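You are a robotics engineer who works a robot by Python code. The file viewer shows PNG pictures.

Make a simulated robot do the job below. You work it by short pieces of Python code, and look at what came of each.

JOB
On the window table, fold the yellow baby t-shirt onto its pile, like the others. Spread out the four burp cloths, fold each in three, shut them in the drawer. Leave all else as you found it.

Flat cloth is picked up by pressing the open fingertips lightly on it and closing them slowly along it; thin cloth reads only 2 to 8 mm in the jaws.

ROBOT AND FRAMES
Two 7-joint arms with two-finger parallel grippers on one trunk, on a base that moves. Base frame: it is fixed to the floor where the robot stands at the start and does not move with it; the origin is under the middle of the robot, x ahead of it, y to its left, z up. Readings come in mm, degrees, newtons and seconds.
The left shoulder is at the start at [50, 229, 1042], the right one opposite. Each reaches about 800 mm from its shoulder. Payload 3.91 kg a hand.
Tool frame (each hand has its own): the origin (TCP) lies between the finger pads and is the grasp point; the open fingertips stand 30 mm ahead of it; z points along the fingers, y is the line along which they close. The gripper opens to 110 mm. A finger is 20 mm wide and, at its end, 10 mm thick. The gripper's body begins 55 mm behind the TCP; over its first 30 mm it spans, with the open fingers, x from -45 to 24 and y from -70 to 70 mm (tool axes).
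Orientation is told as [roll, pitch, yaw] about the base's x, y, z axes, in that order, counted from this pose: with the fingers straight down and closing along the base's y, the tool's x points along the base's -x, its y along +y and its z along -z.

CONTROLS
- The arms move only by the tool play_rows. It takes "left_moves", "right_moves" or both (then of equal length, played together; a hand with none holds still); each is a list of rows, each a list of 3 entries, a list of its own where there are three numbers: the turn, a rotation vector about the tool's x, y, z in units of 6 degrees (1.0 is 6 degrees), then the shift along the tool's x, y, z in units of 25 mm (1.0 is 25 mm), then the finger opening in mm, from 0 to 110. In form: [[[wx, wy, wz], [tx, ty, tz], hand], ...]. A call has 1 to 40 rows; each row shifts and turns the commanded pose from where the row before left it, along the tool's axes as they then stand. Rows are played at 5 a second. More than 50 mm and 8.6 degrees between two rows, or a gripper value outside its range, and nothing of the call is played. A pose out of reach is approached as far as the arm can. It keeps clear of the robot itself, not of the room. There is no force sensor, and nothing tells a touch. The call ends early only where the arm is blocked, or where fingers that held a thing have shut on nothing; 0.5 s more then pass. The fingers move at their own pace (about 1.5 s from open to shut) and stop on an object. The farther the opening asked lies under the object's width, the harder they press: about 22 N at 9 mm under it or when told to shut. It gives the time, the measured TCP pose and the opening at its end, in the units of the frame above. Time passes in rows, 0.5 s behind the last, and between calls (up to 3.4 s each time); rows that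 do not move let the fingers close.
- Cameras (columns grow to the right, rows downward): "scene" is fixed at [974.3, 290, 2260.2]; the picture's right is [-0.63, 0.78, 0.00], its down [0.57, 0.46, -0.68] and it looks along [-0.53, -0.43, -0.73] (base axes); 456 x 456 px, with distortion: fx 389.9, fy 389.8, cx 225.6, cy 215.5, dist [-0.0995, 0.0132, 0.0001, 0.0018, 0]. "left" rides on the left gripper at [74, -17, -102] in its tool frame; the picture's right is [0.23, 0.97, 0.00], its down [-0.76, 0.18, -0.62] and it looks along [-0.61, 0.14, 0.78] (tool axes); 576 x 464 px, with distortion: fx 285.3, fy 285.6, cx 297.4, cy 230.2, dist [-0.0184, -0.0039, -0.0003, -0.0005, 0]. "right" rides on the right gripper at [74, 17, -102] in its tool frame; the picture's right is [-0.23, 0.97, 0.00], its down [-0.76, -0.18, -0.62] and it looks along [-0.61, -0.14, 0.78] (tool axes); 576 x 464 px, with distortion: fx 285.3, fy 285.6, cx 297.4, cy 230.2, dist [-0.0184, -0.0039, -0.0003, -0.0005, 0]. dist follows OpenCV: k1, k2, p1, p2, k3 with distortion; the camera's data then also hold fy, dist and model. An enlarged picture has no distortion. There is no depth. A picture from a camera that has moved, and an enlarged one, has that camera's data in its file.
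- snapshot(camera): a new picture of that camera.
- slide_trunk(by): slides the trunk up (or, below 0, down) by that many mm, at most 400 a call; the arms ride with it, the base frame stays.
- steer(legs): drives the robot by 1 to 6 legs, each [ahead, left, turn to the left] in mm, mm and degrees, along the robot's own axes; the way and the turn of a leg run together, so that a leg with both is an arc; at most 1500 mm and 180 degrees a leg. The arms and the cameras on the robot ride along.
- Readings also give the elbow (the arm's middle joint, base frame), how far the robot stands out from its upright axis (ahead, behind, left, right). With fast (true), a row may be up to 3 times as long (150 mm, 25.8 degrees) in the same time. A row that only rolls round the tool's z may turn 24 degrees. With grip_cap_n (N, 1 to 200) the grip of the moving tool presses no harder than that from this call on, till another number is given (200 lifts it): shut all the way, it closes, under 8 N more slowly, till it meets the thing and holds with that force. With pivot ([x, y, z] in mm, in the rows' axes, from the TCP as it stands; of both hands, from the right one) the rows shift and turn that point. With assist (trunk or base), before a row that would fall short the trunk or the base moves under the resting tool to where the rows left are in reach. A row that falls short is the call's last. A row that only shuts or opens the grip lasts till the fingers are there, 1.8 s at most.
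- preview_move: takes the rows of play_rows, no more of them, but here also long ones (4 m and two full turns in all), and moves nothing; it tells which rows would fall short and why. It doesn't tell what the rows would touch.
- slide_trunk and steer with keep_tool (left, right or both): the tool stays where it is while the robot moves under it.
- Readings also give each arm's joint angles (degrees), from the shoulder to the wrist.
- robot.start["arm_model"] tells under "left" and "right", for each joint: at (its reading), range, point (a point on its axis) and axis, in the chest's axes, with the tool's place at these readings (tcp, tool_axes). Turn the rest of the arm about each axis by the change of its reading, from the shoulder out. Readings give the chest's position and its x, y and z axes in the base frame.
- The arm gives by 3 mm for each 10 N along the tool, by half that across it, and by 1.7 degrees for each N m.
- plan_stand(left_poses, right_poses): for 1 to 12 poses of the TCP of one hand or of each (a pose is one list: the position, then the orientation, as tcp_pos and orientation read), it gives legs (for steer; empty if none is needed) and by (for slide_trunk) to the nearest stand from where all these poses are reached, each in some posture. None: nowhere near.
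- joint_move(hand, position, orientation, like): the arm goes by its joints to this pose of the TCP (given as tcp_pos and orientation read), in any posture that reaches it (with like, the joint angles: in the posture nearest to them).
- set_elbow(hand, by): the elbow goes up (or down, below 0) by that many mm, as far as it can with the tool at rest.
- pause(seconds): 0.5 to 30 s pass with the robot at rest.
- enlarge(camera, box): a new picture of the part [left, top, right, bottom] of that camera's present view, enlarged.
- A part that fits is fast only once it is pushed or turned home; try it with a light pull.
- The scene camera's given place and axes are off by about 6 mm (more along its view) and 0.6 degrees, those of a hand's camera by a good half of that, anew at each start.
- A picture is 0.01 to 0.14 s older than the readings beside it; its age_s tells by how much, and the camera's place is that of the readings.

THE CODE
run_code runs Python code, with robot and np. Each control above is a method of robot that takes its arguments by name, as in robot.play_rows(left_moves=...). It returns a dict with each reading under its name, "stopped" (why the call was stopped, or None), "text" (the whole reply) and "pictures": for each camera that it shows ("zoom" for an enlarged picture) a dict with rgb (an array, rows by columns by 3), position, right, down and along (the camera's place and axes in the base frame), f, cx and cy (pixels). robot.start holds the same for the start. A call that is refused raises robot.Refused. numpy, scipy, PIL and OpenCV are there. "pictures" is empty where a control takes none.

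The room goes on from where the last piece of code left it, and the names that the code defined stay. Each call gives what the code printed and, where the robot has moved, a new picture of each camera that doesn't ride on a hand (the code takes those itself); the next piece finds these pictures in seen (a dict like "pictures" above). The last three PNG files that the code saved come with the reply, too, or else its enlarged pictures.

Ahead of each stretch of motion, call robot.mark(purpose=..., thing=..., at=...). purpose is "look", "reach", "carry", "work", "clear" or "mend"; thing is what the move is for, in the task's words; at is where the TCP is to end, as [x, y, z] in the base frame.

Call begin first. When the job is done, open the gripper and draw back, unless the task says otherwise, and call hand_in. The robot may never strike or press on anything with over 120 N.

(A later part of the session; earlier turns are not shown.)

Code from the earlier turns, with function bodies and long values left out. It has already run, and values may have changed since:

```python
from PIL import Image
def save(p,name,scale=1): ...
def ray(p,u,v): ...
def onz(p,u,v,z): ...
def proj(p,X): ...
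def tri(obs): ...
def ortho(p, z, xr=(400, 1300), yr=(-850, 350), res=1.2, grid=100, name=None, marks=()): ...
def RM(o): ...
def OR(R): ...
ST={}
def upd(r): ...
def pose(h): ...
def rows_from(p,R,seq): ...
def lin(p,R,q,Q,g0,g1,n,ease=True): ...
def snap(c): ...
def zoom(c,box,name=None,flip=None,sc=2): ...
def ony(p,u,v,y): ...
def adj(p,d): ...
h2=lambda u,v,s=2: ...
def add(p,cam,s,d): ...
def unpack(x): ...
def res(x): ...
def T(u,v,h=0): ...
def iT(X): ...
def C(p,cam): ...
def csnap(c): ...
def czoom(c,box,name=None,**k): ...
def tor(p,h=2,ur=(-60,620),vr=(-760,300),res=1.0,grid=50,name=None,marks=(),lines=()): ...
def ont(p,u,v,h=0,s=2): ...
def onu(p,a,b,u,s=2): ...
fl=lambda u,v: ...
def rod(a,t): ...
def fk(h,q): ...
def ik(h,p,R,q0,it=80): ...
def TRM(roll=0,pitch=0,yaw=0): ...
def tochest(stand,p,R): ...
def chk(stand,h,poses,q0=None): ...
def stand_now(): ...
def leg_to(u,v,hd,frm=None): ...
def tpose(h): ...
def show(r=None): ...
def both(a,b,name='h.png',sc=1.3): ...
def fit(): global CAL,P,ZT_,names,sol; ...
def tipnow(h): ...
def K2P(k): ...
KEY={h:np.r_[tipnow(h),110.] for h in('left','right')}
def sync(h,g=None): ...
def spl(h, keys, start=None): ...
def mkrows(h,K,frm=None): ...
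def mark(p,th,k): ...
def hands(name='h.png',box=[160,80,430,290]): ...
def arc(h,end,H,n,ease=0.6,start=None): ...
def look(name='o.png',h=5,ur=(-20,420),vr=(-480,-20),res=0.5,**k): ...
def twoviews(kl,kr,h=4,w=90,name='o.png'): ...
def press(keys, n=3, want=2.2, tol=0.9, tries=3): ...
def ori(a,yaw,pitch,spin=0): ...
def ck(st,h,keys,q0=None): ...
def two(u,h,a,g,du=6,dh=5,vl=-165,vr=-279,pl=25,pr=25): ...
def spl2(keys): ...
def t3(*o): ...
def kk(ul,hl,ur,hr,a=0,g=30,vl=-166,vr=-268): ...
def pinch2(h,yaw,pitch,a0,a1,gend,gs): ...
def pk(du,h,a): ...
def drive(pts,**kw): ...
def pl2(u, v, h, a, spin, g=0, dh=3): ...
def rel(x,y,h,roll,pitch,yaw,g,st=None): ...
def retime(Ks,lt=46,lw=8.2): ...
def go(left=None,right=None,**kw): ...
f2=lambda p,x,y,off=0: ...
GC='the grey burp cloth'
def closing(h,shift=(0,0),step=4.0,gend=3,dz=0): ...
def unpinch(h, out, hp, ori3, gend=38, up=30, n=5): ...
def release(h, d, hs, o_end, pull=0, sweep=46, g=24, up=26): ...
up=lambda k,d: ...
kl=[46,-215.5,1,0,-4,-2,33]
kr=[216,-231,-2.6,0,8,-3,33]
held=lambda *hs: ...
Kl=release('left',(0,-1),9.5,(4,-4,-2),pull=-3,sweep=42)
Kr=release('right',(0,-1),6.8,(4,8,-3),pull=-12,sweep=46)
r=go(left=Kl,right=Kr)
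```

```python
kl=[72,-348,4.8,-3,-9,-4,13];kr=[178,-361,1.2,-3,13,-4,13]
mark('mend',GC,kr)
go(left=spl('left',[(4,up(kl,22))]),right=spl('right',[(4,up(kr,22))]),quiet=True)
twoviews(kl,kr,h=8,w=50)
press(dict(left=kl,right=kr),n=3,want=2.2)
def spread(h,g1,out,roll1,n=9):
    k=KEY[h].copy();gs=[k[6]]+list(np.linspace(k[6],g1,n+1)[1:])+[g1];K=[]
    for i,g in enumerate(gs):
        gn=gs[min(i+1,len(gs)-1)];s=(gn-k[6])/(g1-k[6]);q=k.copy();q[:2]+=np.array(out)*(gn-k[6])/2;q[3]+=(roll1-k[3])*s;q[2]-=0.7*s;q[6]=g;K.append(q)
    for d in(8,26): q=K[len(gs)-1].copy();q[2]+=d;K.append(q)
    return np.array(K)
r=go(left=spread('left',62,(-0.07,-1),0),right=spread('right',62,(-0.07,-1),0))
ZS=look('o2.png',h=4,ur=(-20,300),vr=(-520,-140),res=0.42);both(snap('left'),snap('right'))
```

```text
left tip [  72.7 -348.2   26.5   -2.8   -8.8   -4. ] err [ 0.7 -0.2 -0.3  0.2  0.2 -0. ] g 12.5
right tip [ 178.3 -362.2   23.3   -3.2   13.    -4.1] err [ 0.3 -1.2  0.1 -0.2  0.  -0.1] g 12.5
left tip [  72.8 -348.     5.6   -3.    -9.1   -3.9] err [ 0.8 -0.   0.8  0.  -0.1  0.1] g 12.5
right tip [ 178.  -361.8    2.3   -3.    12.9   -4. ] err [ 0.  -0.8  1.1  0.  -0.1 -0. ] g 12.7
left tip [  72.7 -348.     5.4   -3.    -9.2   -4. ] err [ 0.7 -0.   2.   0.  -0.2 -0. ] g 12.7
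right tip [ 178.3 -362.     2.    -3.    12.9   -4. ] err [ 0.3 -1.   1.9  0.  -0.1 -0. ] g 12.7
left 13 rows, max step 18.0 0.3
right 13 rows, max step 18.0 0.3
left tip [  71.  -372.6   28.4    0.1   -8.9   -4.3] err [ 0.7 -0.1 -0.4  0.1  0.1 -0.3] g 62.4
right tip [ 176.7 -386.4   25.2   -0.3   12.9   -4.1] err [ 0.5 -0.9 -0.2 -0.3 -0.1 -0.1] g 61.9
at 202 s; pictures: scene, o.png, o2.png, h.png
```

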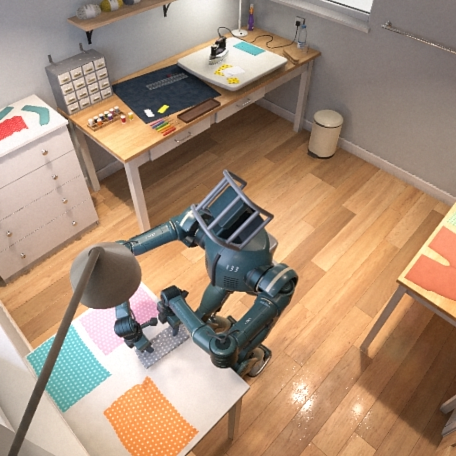

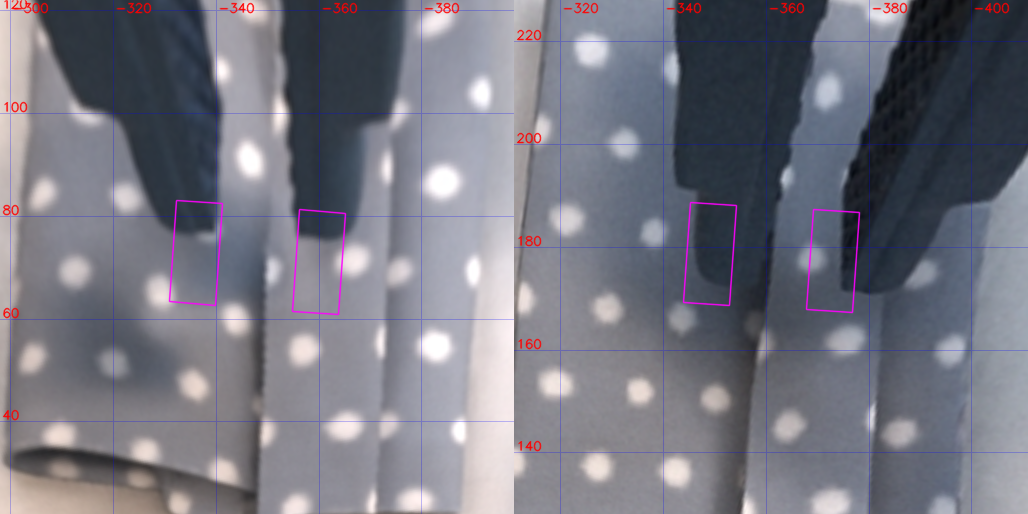

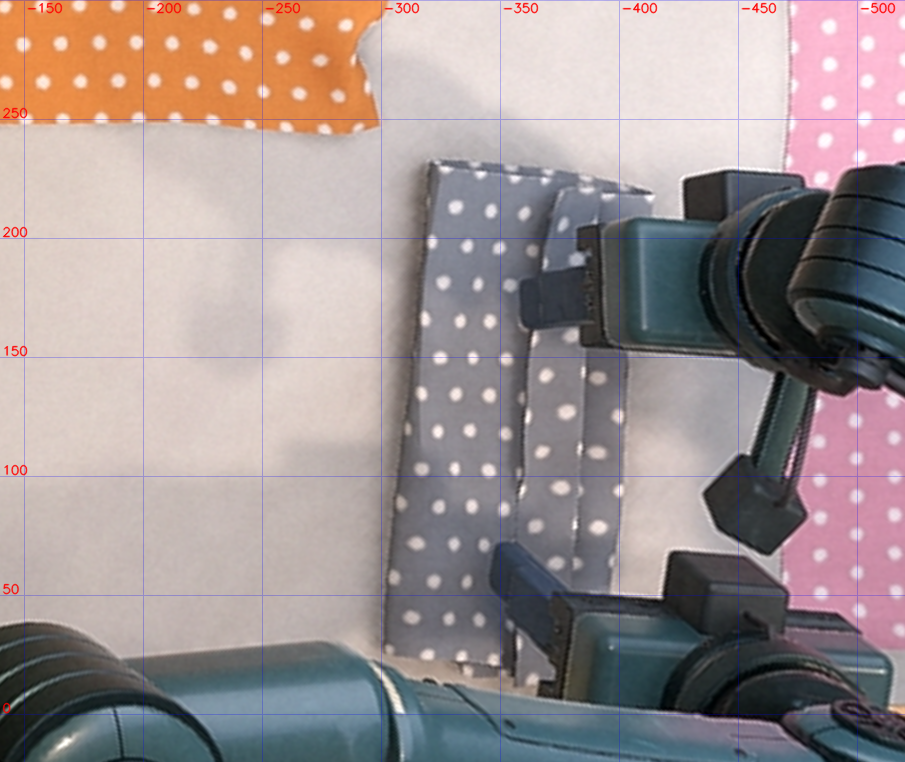

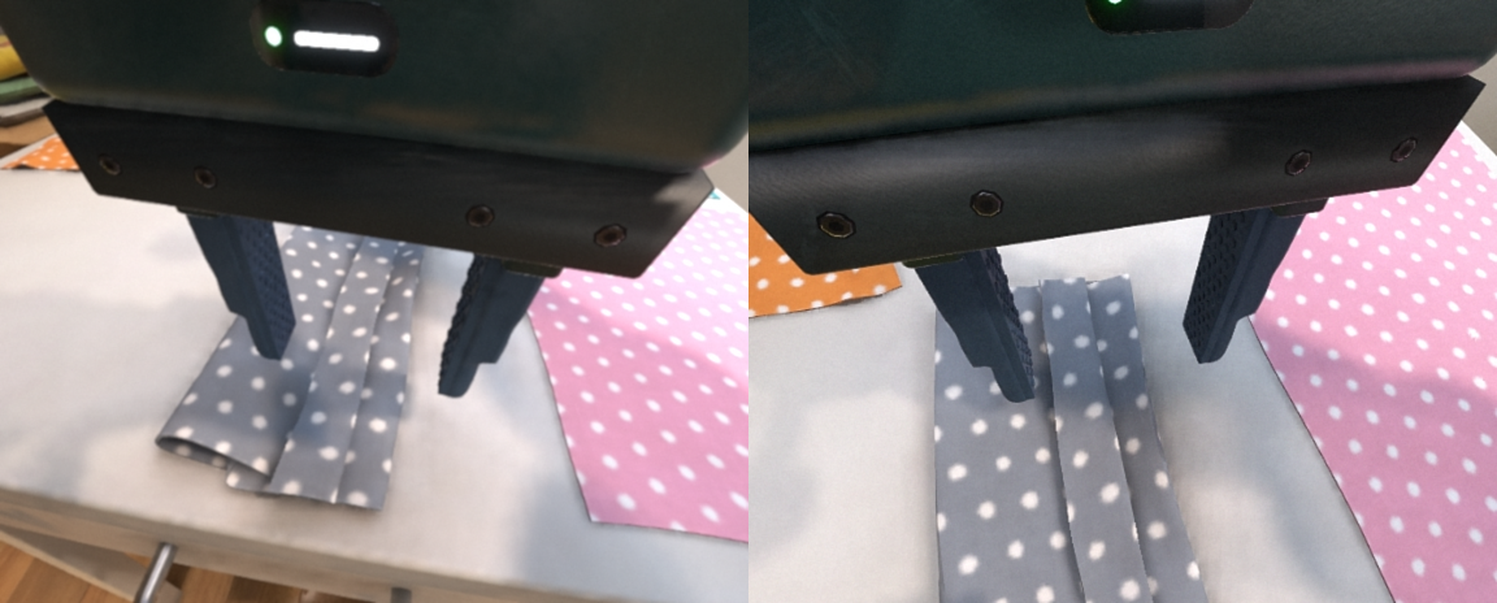

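```python
a=zoom('left',[250,50,470,230],'a.png',flip=False);b=zoom('right',[230,0,430,280],'b.png',flip=False);Sa=czoom('scene',[128,318,200,378],'c.png')
```

```text
at 202 s; pictures: a.png, b.png, c.png
```

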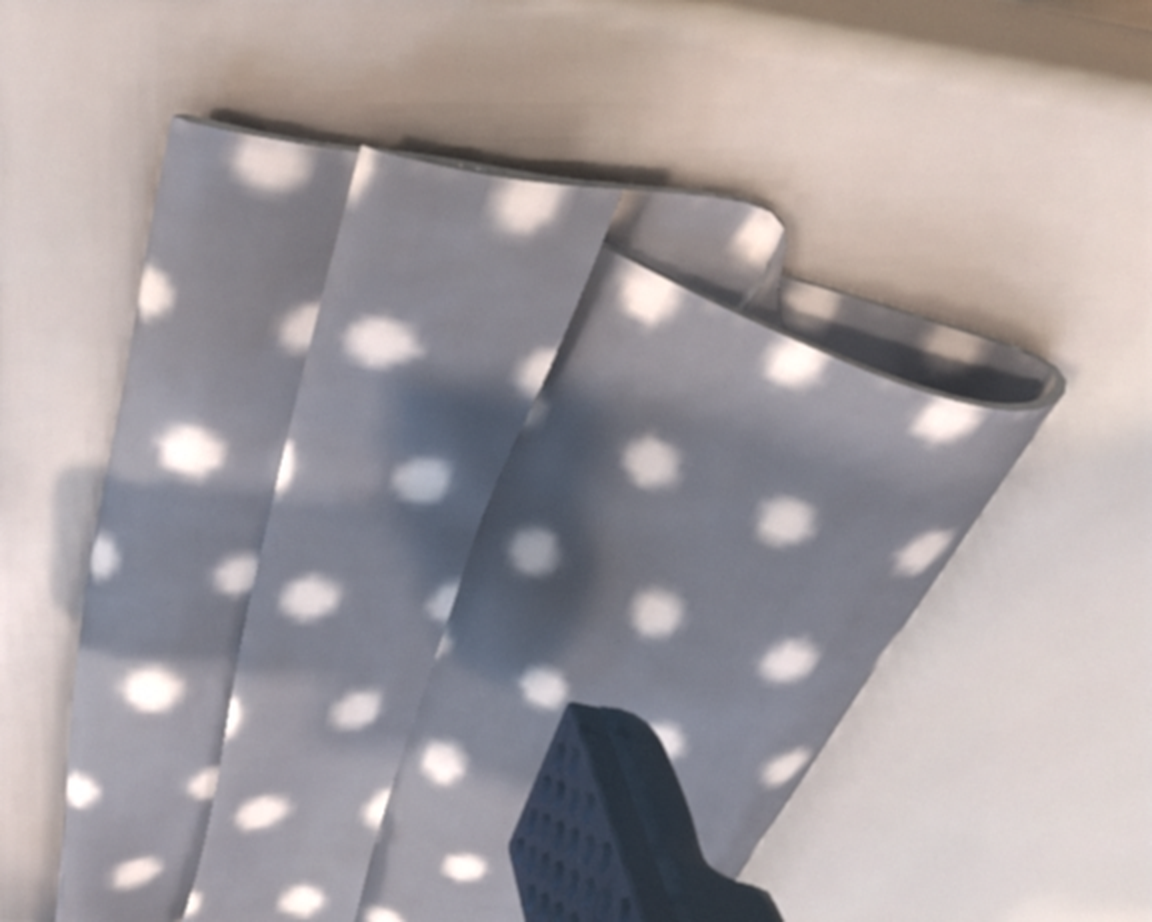

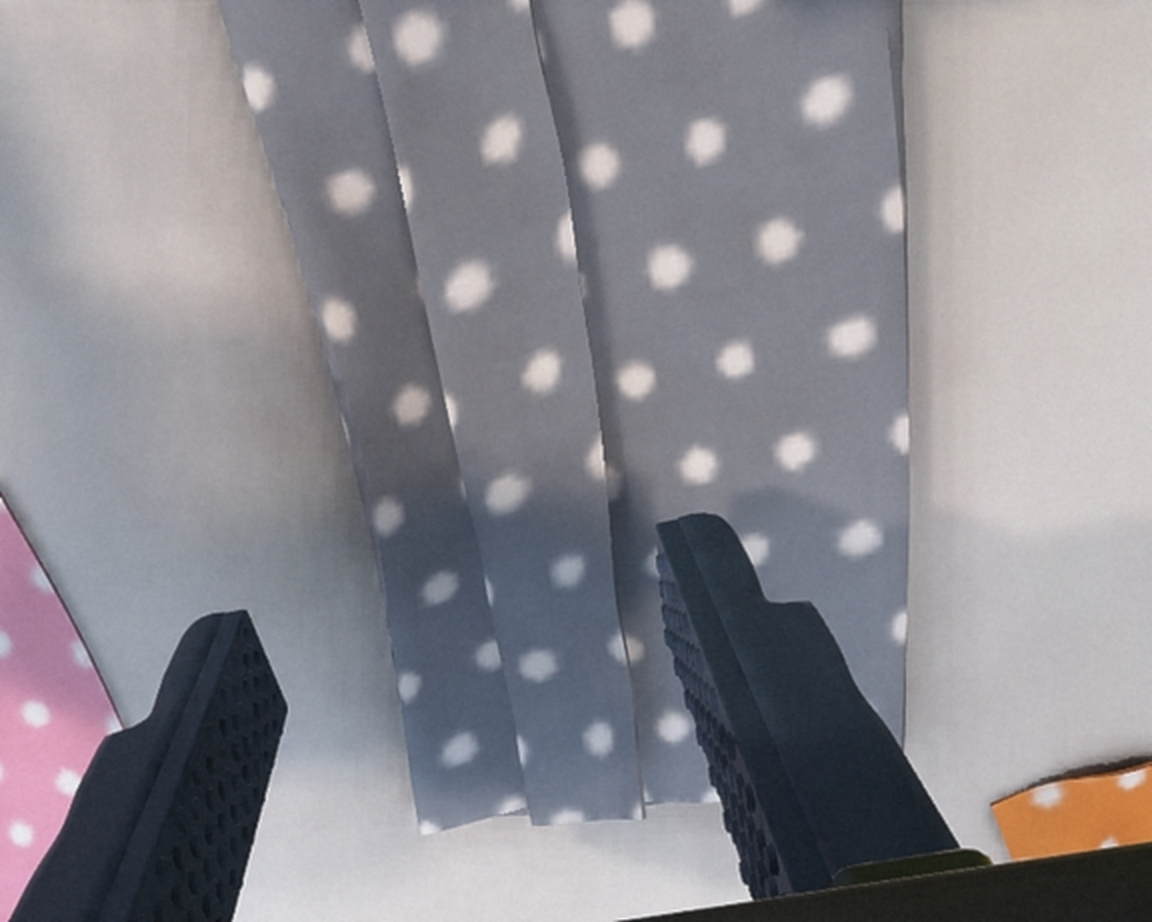

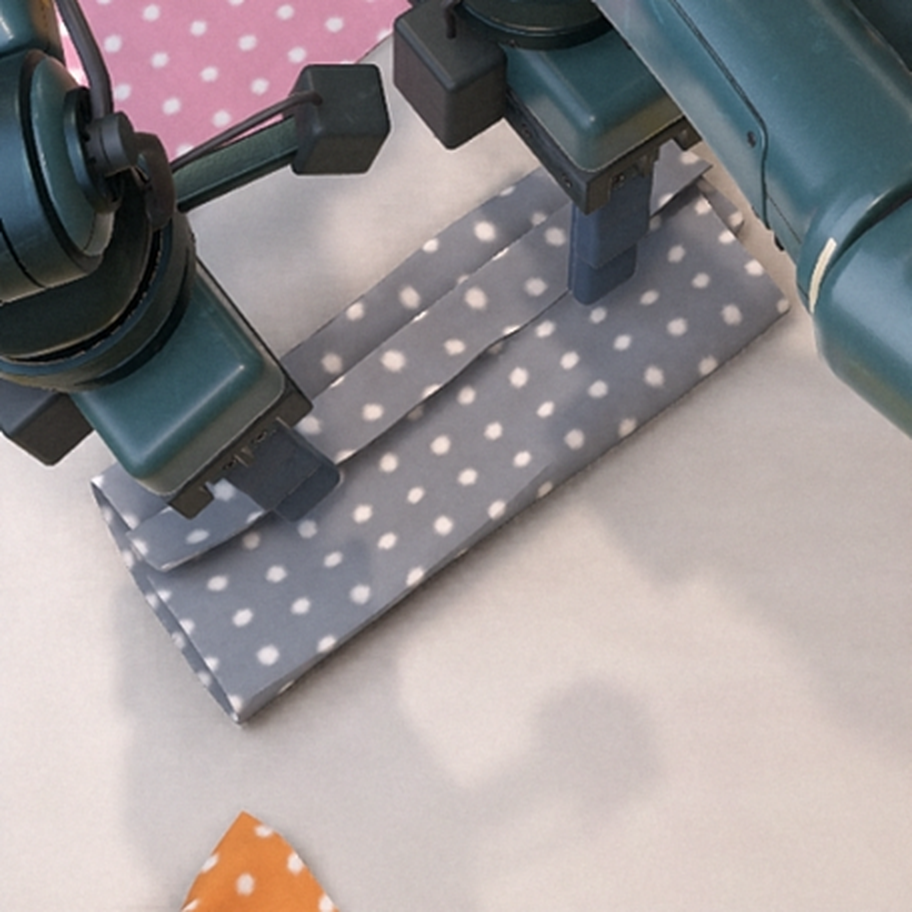

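```python
print('lip far corner',t3((b,(645,818)),(Sa,(162,571))),'crease far',t3((b,(533,824)),(Sa,(128,533))),'fold1 far',t3((b,(422,833)),(Sa,(92,482))))
print('lip dot',t3((b,(598,739)),(Sa,(196,536))),'flap dot',t3((b,(672,725)),(Sa,(216,583))))
print('lip dot mid',t3((b,(467,286)),(Sa,(393,360))),t3((b,(541,370)),(Sa,(373,411))),'flap mid',t3((b,(636,380)),(Sa,(388,462))),t3((b,(735,358)),(Sa,(417,494))),'inner',t3((b,(338,318)),(Sa,(332,363))))
print('lip near corner',t3((a,(624,192)),(Sa,(711,166))),'flap dot',t3((a,(650,296)),(Sa,(702,206))),t3((a,(794,362)),(Sa,(727,237))))
Image.fromarray(np.hstack([tor(a,9,ur=(15,95),vr=(-405,-325),res=0.15,grid=10),tor(b,5,ur=(150,230),vr=(-415,-335),res=0.15,grid=10)])).save('o.png')
```

```text
lip far corner (array([ 222.2, -366.9,   21.2]), [0.4, 0.4]) crease far (array([ 221.7, -387.4,   14.4]), [0.0, 0.0]) fold1 far (array([ 219.4, -409.5,   11.8]), [0.1, 0.1])
lip dot (array([ 207.4, -371.4,   14.7]), [0.1, 0.1]) flap dot (array([ 211.2, -357.8,    8.7]), [0.2, 0.2])
lip dot mid (array([ 129.7, -372.6,   15.8]), [0.5, 0.5]) (array([ 144.1, -365. ,   13.3]), [0.5, 0.5]) flap mid (array([ 150.2, -350.9,    8.1]), [0.4, 0.4]) (array([ 151. , -335.7,   10.2]), [0.8, 0.8]) inner (array([ 130.9, -402.8,  -28.5]), [5.0, 5.0])
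lip near corner (array([  17. , -349.6,   20.3]), [1.3, 1.3]) flap dot (array([  26.8, -343.1,   15.5]), [1.2, 1.2]) (array([  29.1, -328.6,   17.8]), [1.6, 1.6])
at 202 s; pictures: o.png
```

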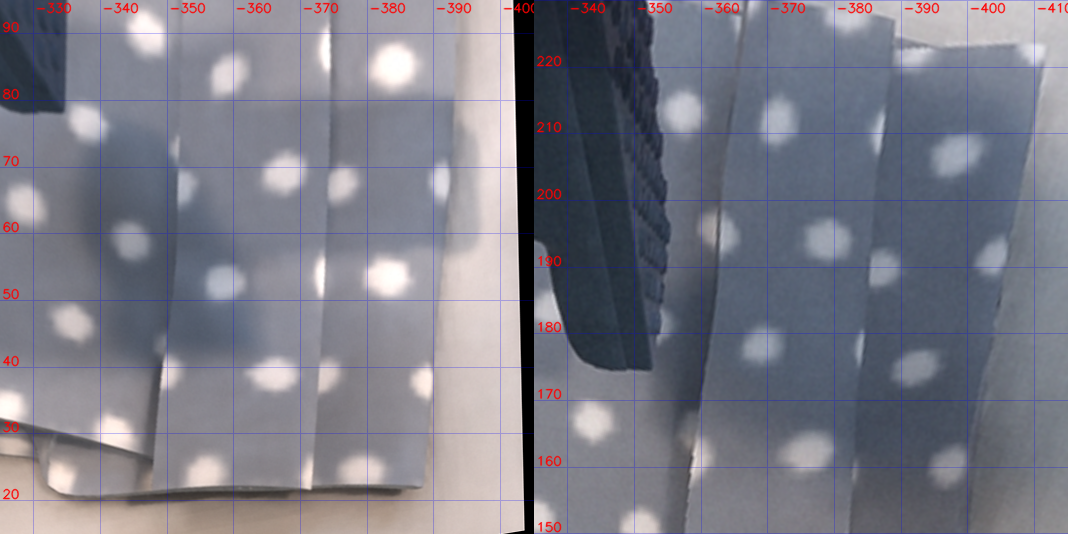

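```python
z=look('o.png',h=4,ur=(-60,600),vr=(-740,40),res=0.8)
a,b=hands()
```

```text
at 202 s; pictures: o.png, h.png
```

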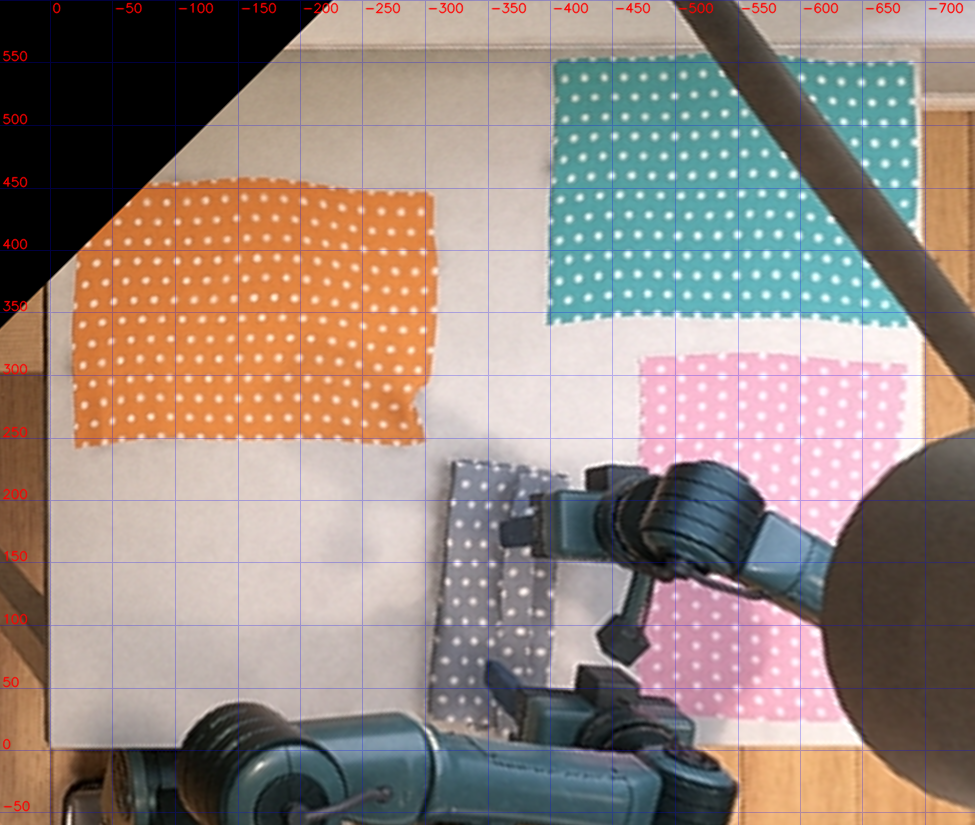

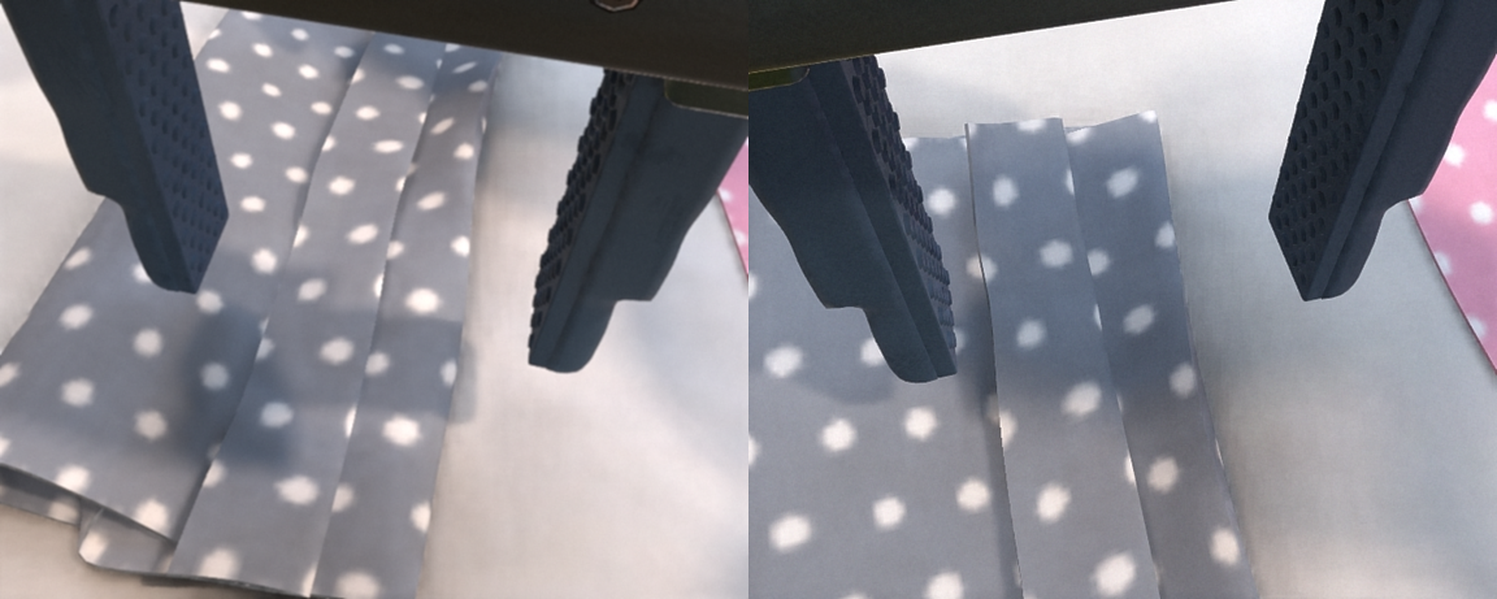

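```python
kl=lambda x,h,g=62,roll=0:[70-0.07*x,-351.5-x-g/2,h+2.5,roll,-9,-4,g]
kr=lambda x,h,g=62,roll=0:[176-0.07*x,-361-x-g/2,h-1.1,roll,13,-4,g]
mark('mend','grey burp cloth',kl(13,18))
seq=[(3,-7,8.2),(3,3,8.0),(2,8,12.5),(2,13,17.5)]
r=go(**spl2([(n,(kl(x,h),kr(x,h))) for n,x,h in seq]))
a,b=hands()
```

```text
left 10 rows, max step 8.7 0
right 10 rows, max step 8.8 0
left tip [  69.7 -395.4   19.9    0.1   -8.9   -4.3] err [ 0.6  0.1 -0.1  0.1  0.1 -0.3] g 62.4
right tip [ 175.5 -406.9   17.4   -0.3   12.9   -4.1] err [ 0.4 -1.9  1.  -0.3 -0.1 -0.1] g 61.9
at 205 s; pictures: scene, h.png
```

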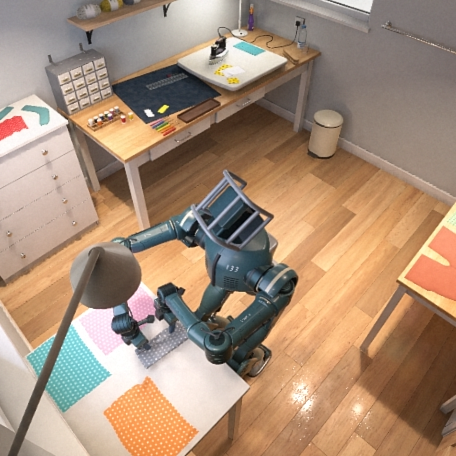

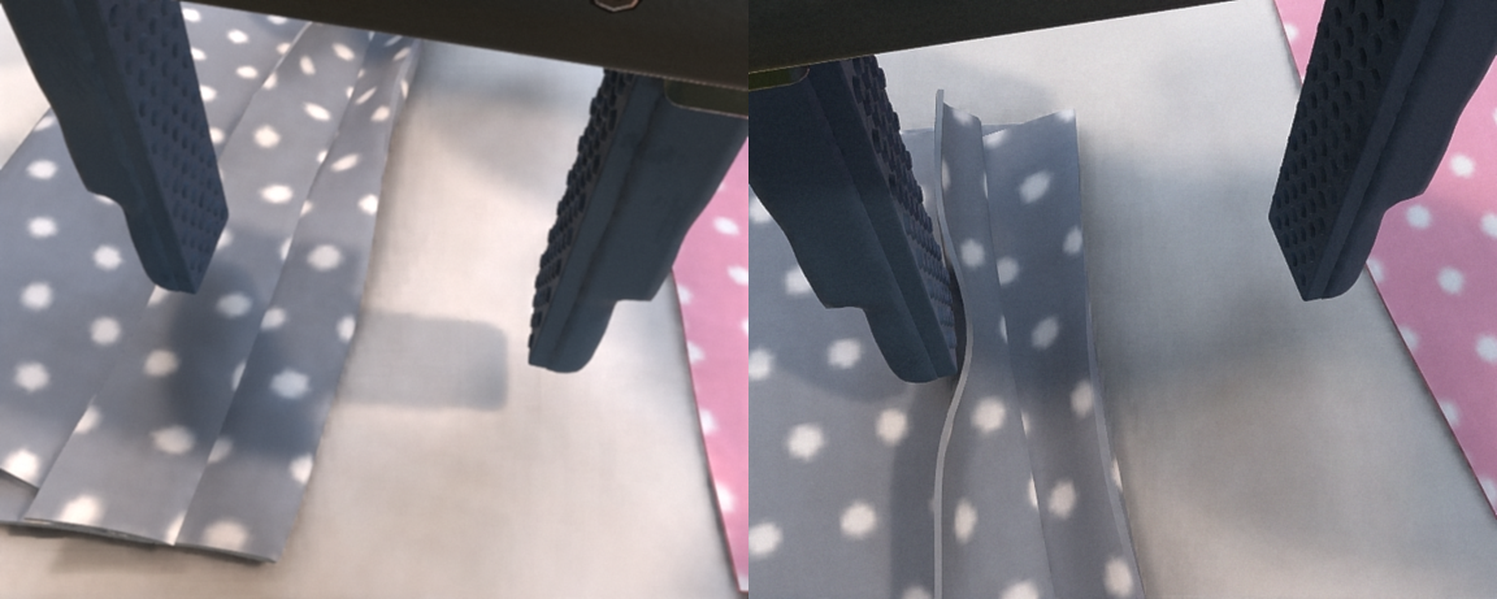

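```python
a=snap('left');b=snap('right');both(a,b,'h.png',sc=1.35)
z=look('o.png',h=10,ur=(-20,260),vr=(-490,-270),res=0.35,grid=20)
```

```text
at 205 s; pictures: h.png, o.png
```

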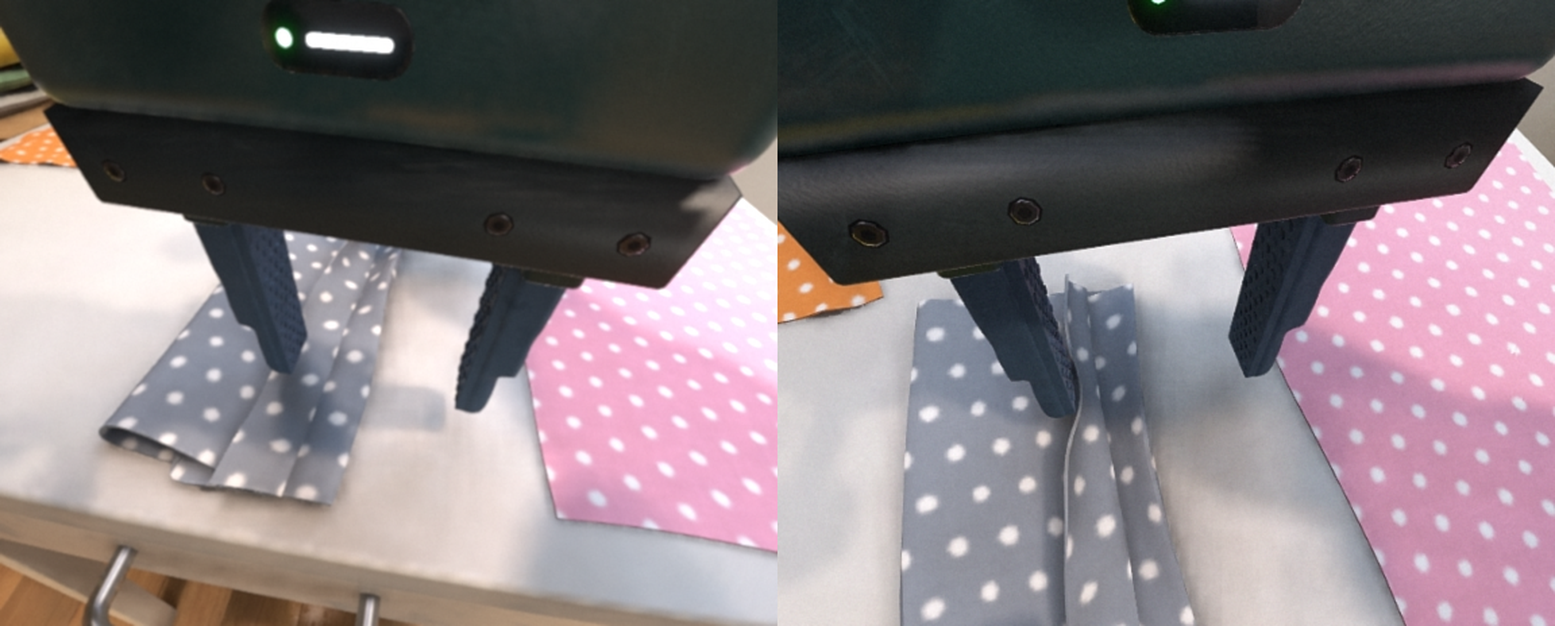

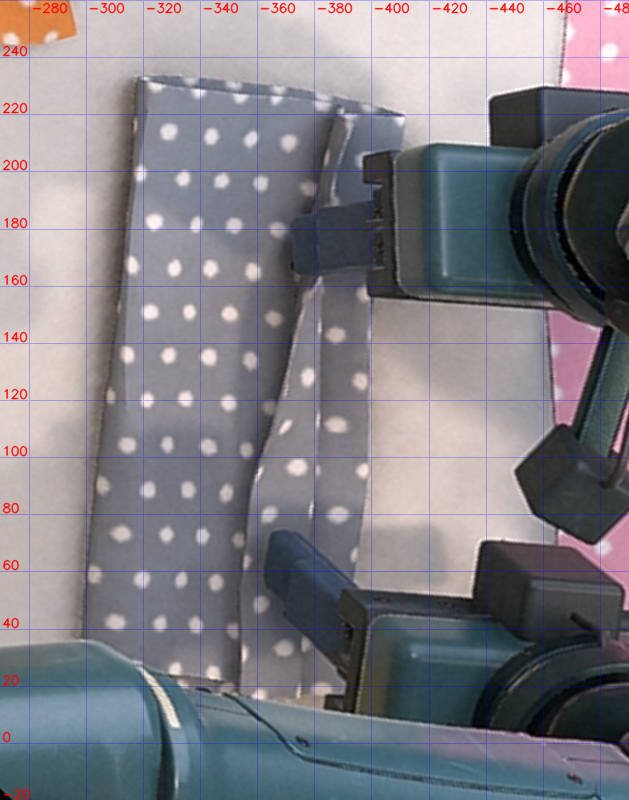

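```python
def padkey(u,v,h,yaw,pitch,g,off=-3.2):
    # key for which the +v finger's pad centre is at (u,v), lowest corner at true height h
    a=np.radians(yaw);y=np.array([-np.sin(a),np.cos(a)])
    c=np.array([u,v])-y*g/2
    return [c[0],c[1],h+off+10*abs(np.sin(np.radians(pitch))),0,pitch,yaw,g]
Cv=lambda u:-374.5-0.058*u
R=[(2,padkey(178,Cv(178)+7,17,-4,13,62)),(3,padkey(180,Cv(180)-4,14.5,-12,10,62)),(3,padkey(172,Cv(172)-7,11,-26,7,62)),
   (4,padkey(120,Cv(120)-5,11,-36,4,62)),(8,padkey(18,Cv(18)-5,11,-36,3,62)),(2,padkey(8,Cv(8)-16,11,-34,3,62)),(3,padkey(14,Cv(8)-24,38,-28,0,50))]
L=[(2,[70,-392,42,0,-9,-4,62]),(5,[80,-250,60,0,-9,-2,45]),(9,[215,-205,48,0,-8,0,20])]
mark('mend','grey burp cloth',R[-1][1])
r=go(left=spl('left',L),right=spl('right',R))
z=look('o.png',h=10,ur=(-20,260),vr=(-490,-270),res=0.35,grid=20)
a=snap('left');b=snap('right');both(a,b,'h.png',sc=1.35)
```

```text
left 25 rows, max step 39.3 0.5
right 25 rows, max step 17.0 5.4
left tip [ 215.8 -205.8   47.4    0.    -7.9   -0.2] err [ 0.8 -0.8 -0.6  0.   0.1 -0.2] g 20.2
right tip [   2.1 -422.7   35.1   -0.1    0.   -27.8] err [-0.1 -1.7  0.3 -0.1  0.   0.2] g 49.7
at 210 s; pictures: scene, o.png, h.png
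```

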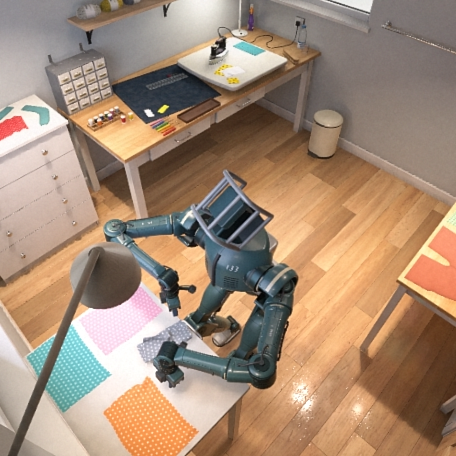

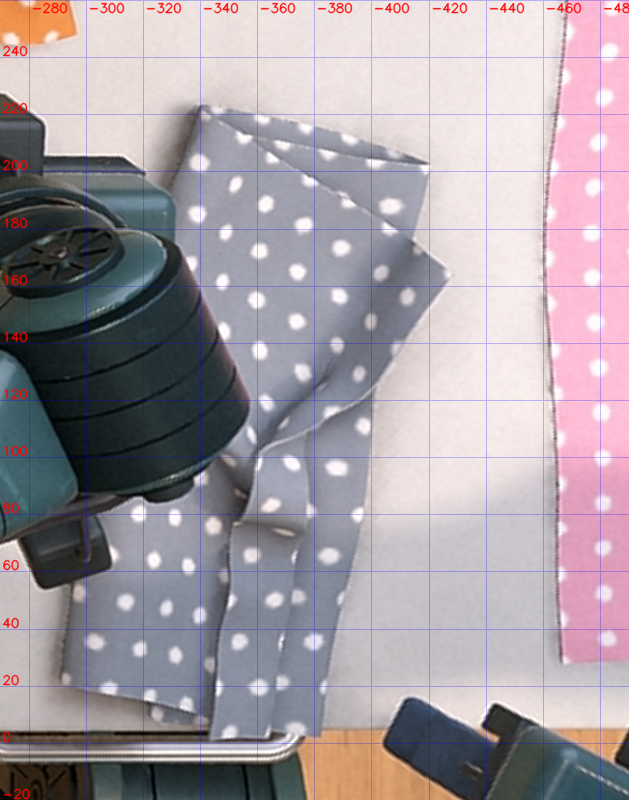

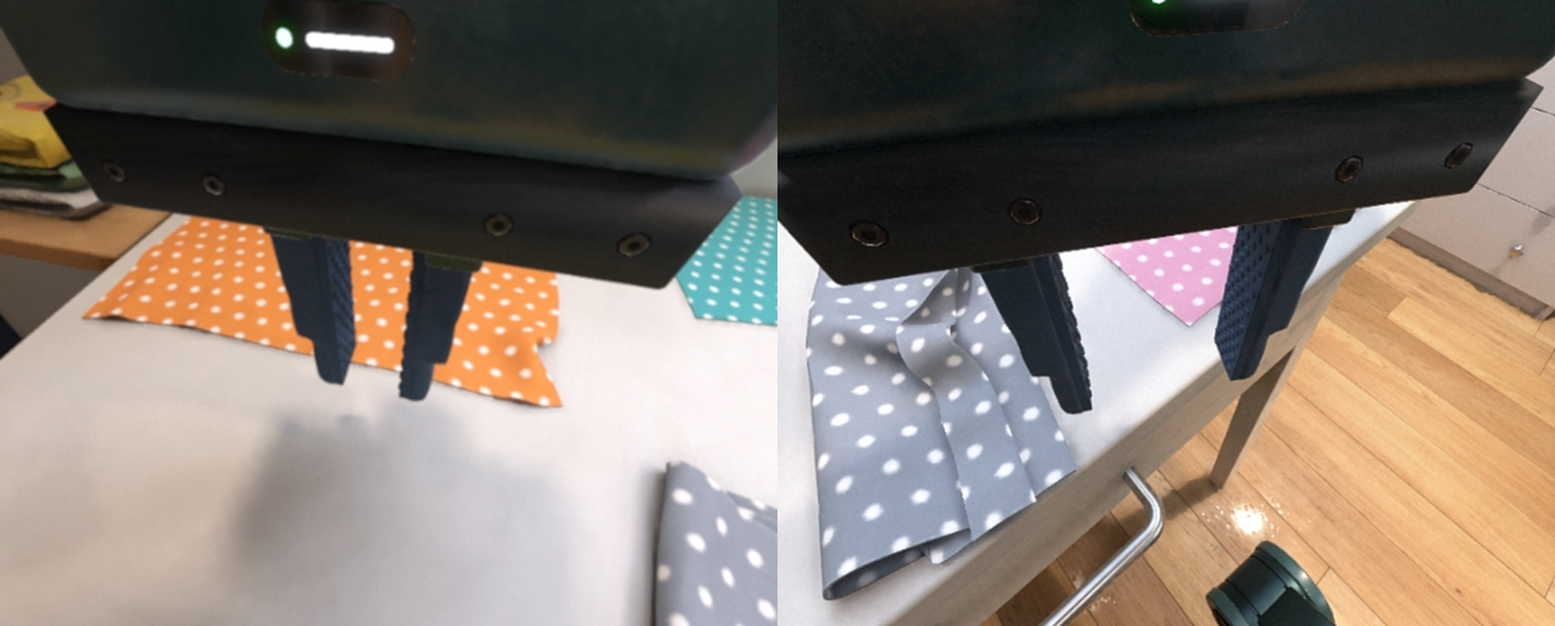

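```python
zr=czoom('right',[330,150,576,440],'zr.png',sc=2)
zs=look('o.png',h=10,ur=(-20,240),vr=(-440,-270),res=0.3,grid=20)
print(zr['rgb'].shape, zs['rgb'].shape)
Image.fromarray(zs['rgb']).resize((zs['rgb'].shape[1]*2,zs['rgb'].shape[0]*2),Image.LANCZOS).save('zs.png')
```

```text
(461, 576, 3) (456, 456, 3)
at 210 s; pictures: zr.png, o.png, zs.png
```

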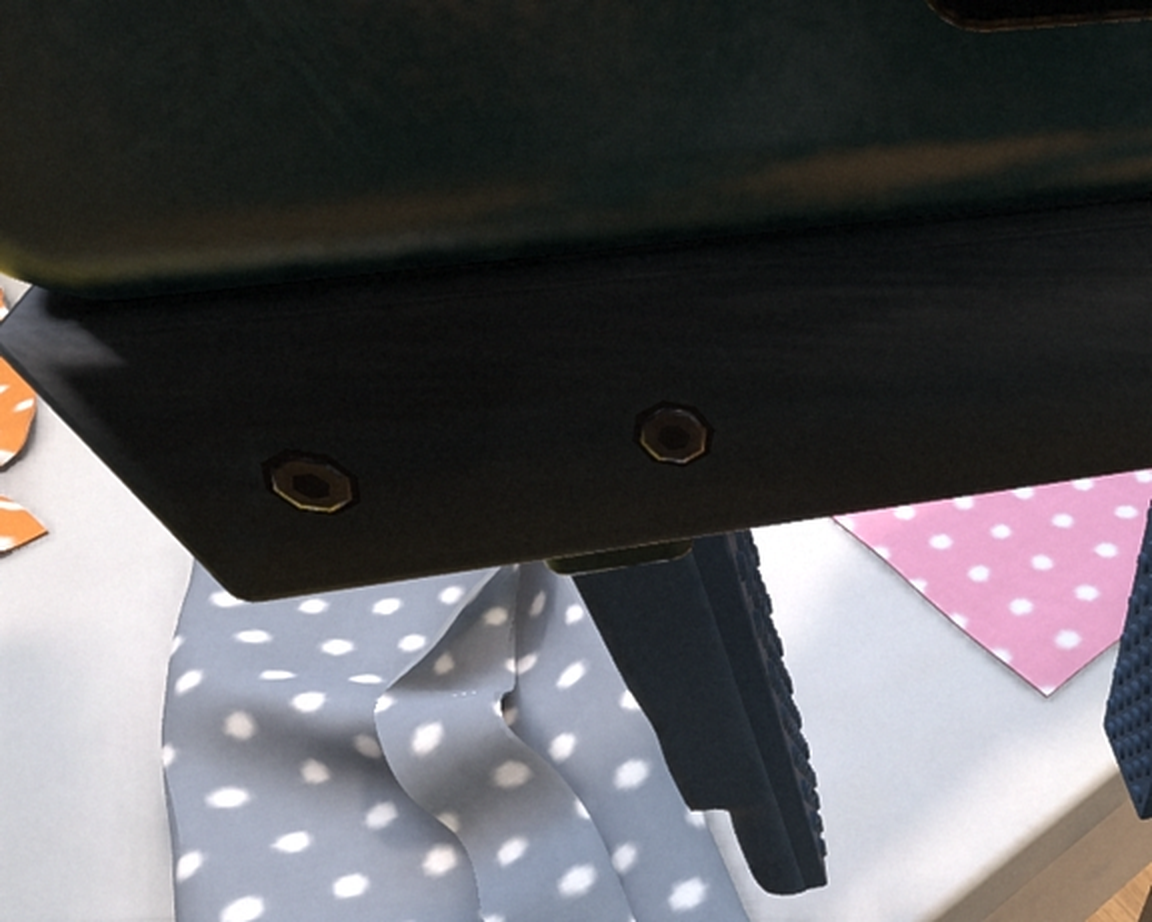

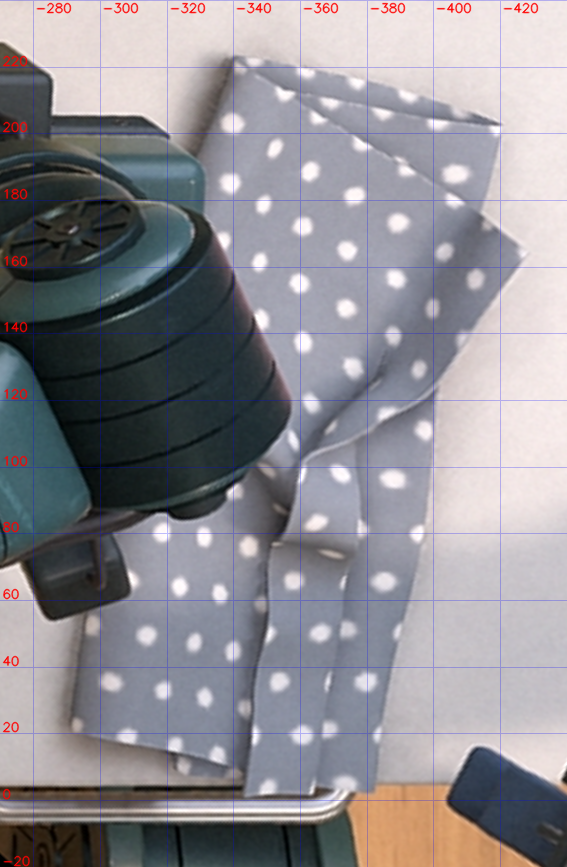

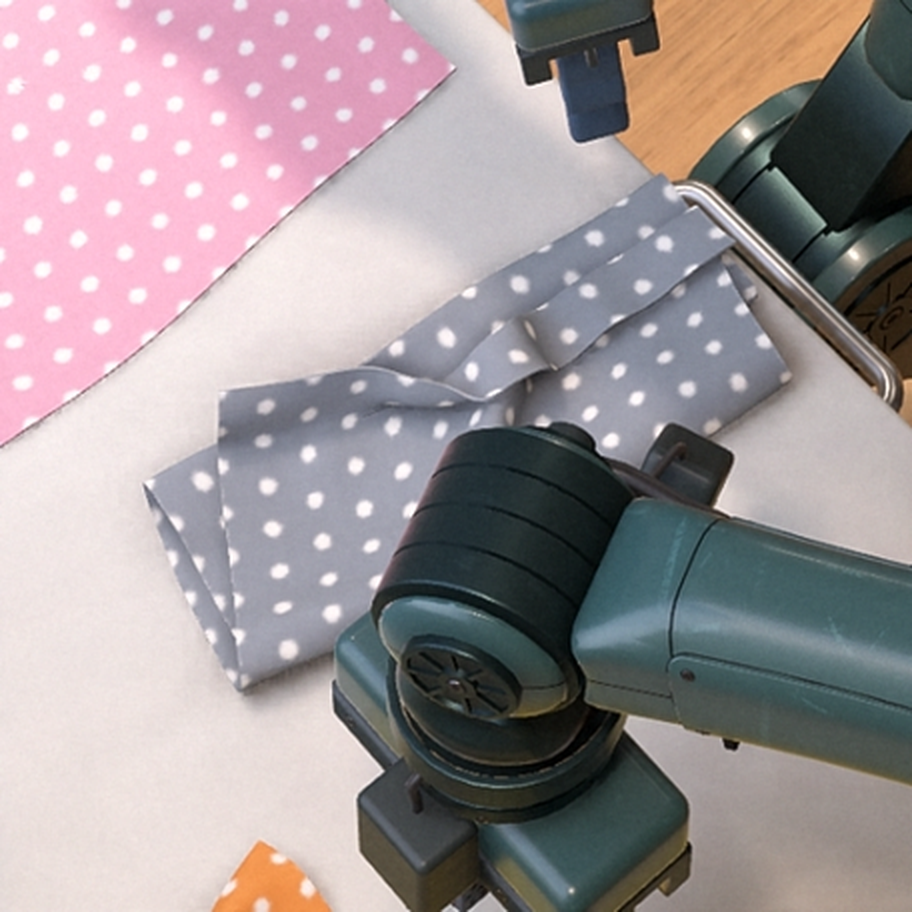

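```python
zr=czoom('right',[345,20,565,240],'zr.png',flip=False)
zs=czoom('scene',[128,312,204,388],'zs.png')
print(zr['rgb'].shape,zs['rgb'].shape)
im=tor(zr,10,ur=(-20,130),vr=(-410,-280),res=0.25,grid=10,name='o.png')
```

```text
(461, 576, 3) (456, 456, 3)
at 210 s; pictures: zr.png, zs.png, o.png
```

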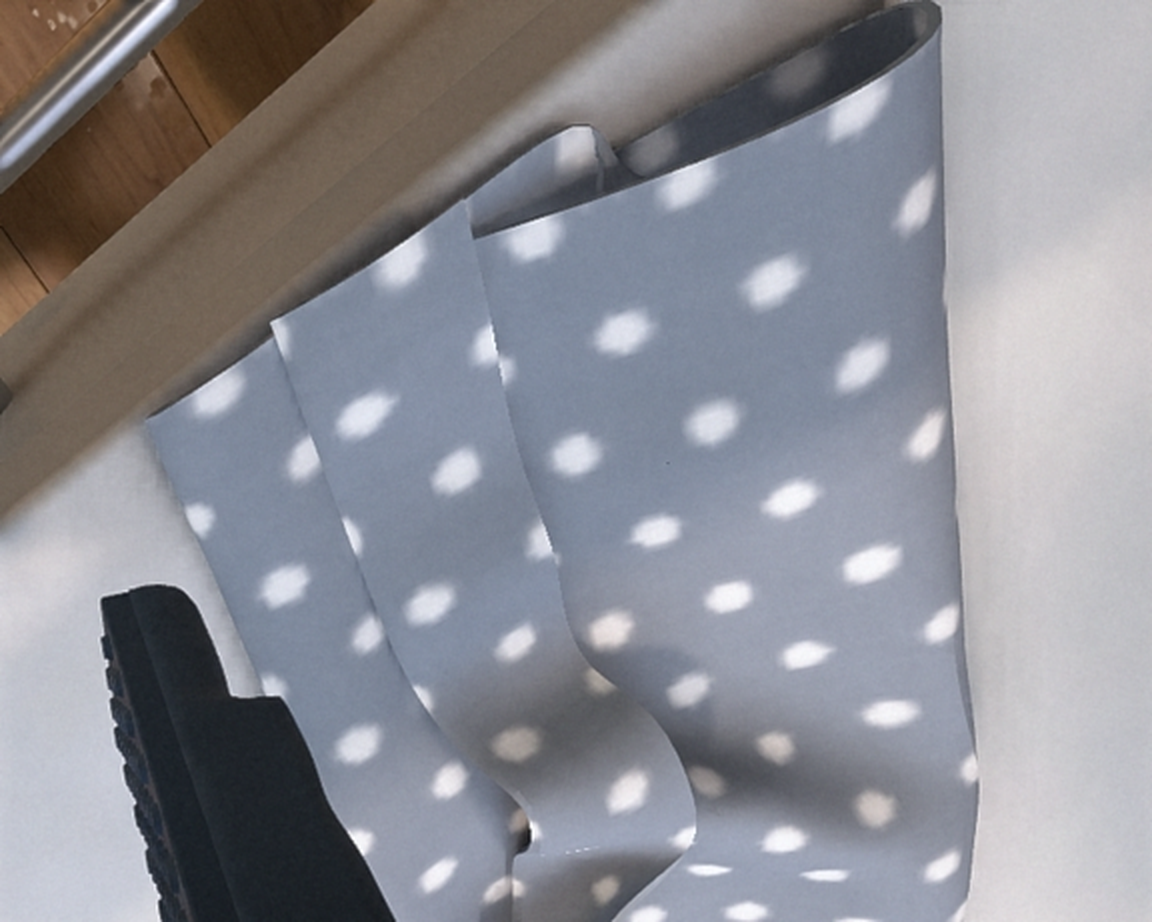

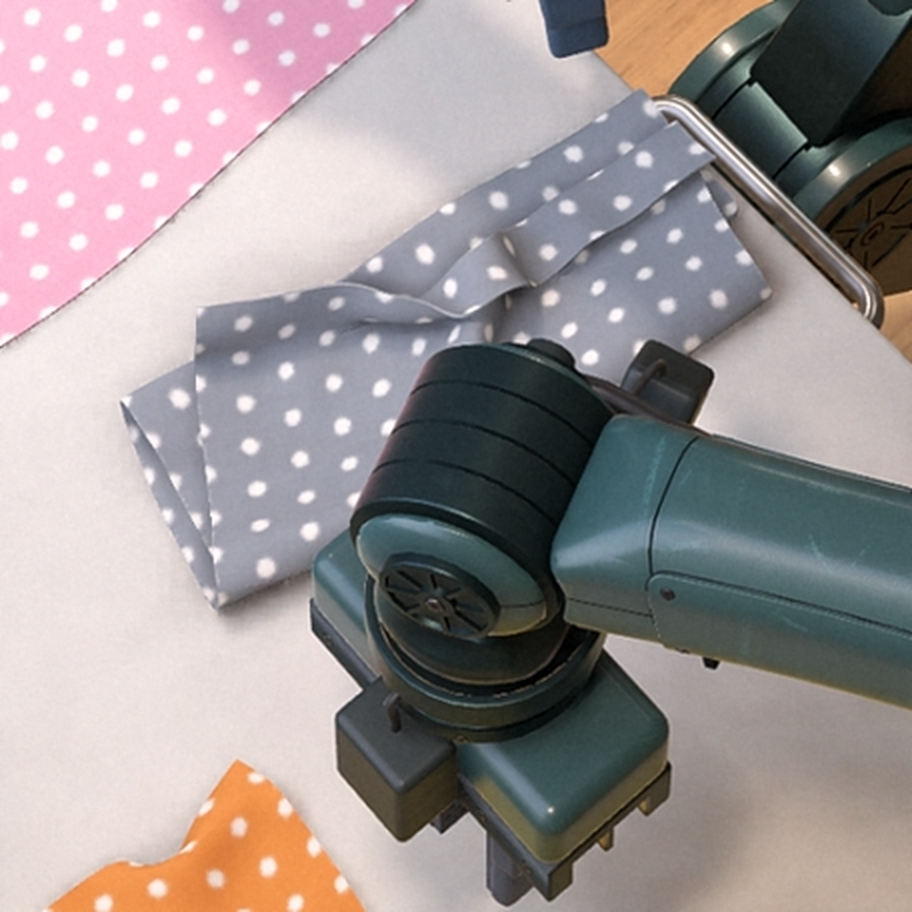

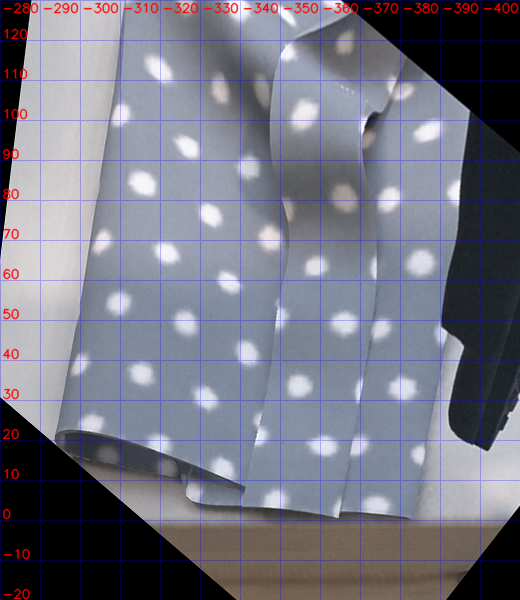

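```python
P={'lip corner':((467,198),(717,157)),'crease corner':((272,322),(672,124)),'pack corner':((146,419),(641,90)),
'lip dot1':((365,415),(645,159)),'lip dot2':((457,470),(623,203)),'lip dot3':((431,603),(568,206)),'lip dot4':((516,642),(548,252)),'ruck dot':((628,791),(497,272)),
'flap1':((532,238),(709,194)),'flap2':((623,331),(676,236)),'flap3':((575,455),(627,244)),'flap4':((711,422),(646,273)),'flap5':((656,531),(599,282)),'flap6':((610,629),(550,298)),'flap7':((773,281),(694,263)),
'marg1':((284,585),(574,153)),'marg2':((358,744),(498,200)),'edge dot':((541,541),(582,256)),'edge dot2':((485,345),(659,207)),'ruck tip':((694,845),(468,317))}
for n,(a,b) in P.items():
    X,e=t3((zr,a),(zs,b));print(n,X.round(1),np.round(e,1))
for n,p in {'far flap corner':(199,307),'far pack corner':(121,402),'far left':(218,607),'twist':(345,283)}.items():
    print(n,[ont(zs,*p,h=h).round(1) for h in(6,15,25)])
```

```text
lip corner [   2.1 -340.9   14.5] [0.1 0.1]
crease corner [   2.4 -364.5    6.6] [0.6 0.6]
pack corner [   1.7 -383.     6.2] [0. 0.]
lip dot1 [  19.  -360.6    9.3] [0.1 0.1]
lip dot2 [  34.8 -354.2    7.4] [0. 0.]
lip dot3 [  49.6 -365.9    9.6] [0.2 0.2]
lip dot4 [  65.2 -358.7    7.7] [0.1 0.1]
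ruck dot [  86.3 -357.9   25.2] [0.3 0.3]
flap1 [  12.5 -335.1    9.5] [0.9 0.9]
flap2 [  30.5 -331.     9.6] [0.2 0.2]
flap3 [  43.6 -341.4    7.3] [0.3 0.3]
flap4 [  47.5 -327.1   12.3] [0.2 0.2]
flap5 [  60.2 -337.1    9.3] [0.2 0.2]
flap6 [  74.8 -346.7    4.5] [0.2 0.2]
flap7 [  33.9 -317.    14.6] [0. 0.]
marg1 [  34.5 -380.9    7.1] [0.2 0.2]
marg2 [  65.3 -385.4    8.8] [0.2 0.2]
edge dot [  56.1 -349.9    3.1] [1.4 1.4]
edge dot2 [  25.  -344.8    3.1] [1.4 1.4]
ruck tip [ 103.5 -353.3   24.3] [0.1 0.1]
far flap corner [array([ 162.7, -429.8,    6. ]), array([ 164.2, -425.5,   15. ]), array([ 165.9, -420.7,   25. ])]
far pack corner [array([ 202. , -421.4,    6. ]), array([ 203.3, -417.1,   15. ]), array([ 204.8, -412.4,   25. ])]
far left [array([ 221.6, -341.9,    6. ]), array([ 222.7, -338.2,   15. ]), array([ 224., -334.,   25.])]
twist [array([ 121.7, -400.9,    6. ]), array([ 123.5, -396.8,   15. ]), array([ 125.5, -392.2,   25. ])]
at 210 s; pictures: none, as the robot has not moved
```

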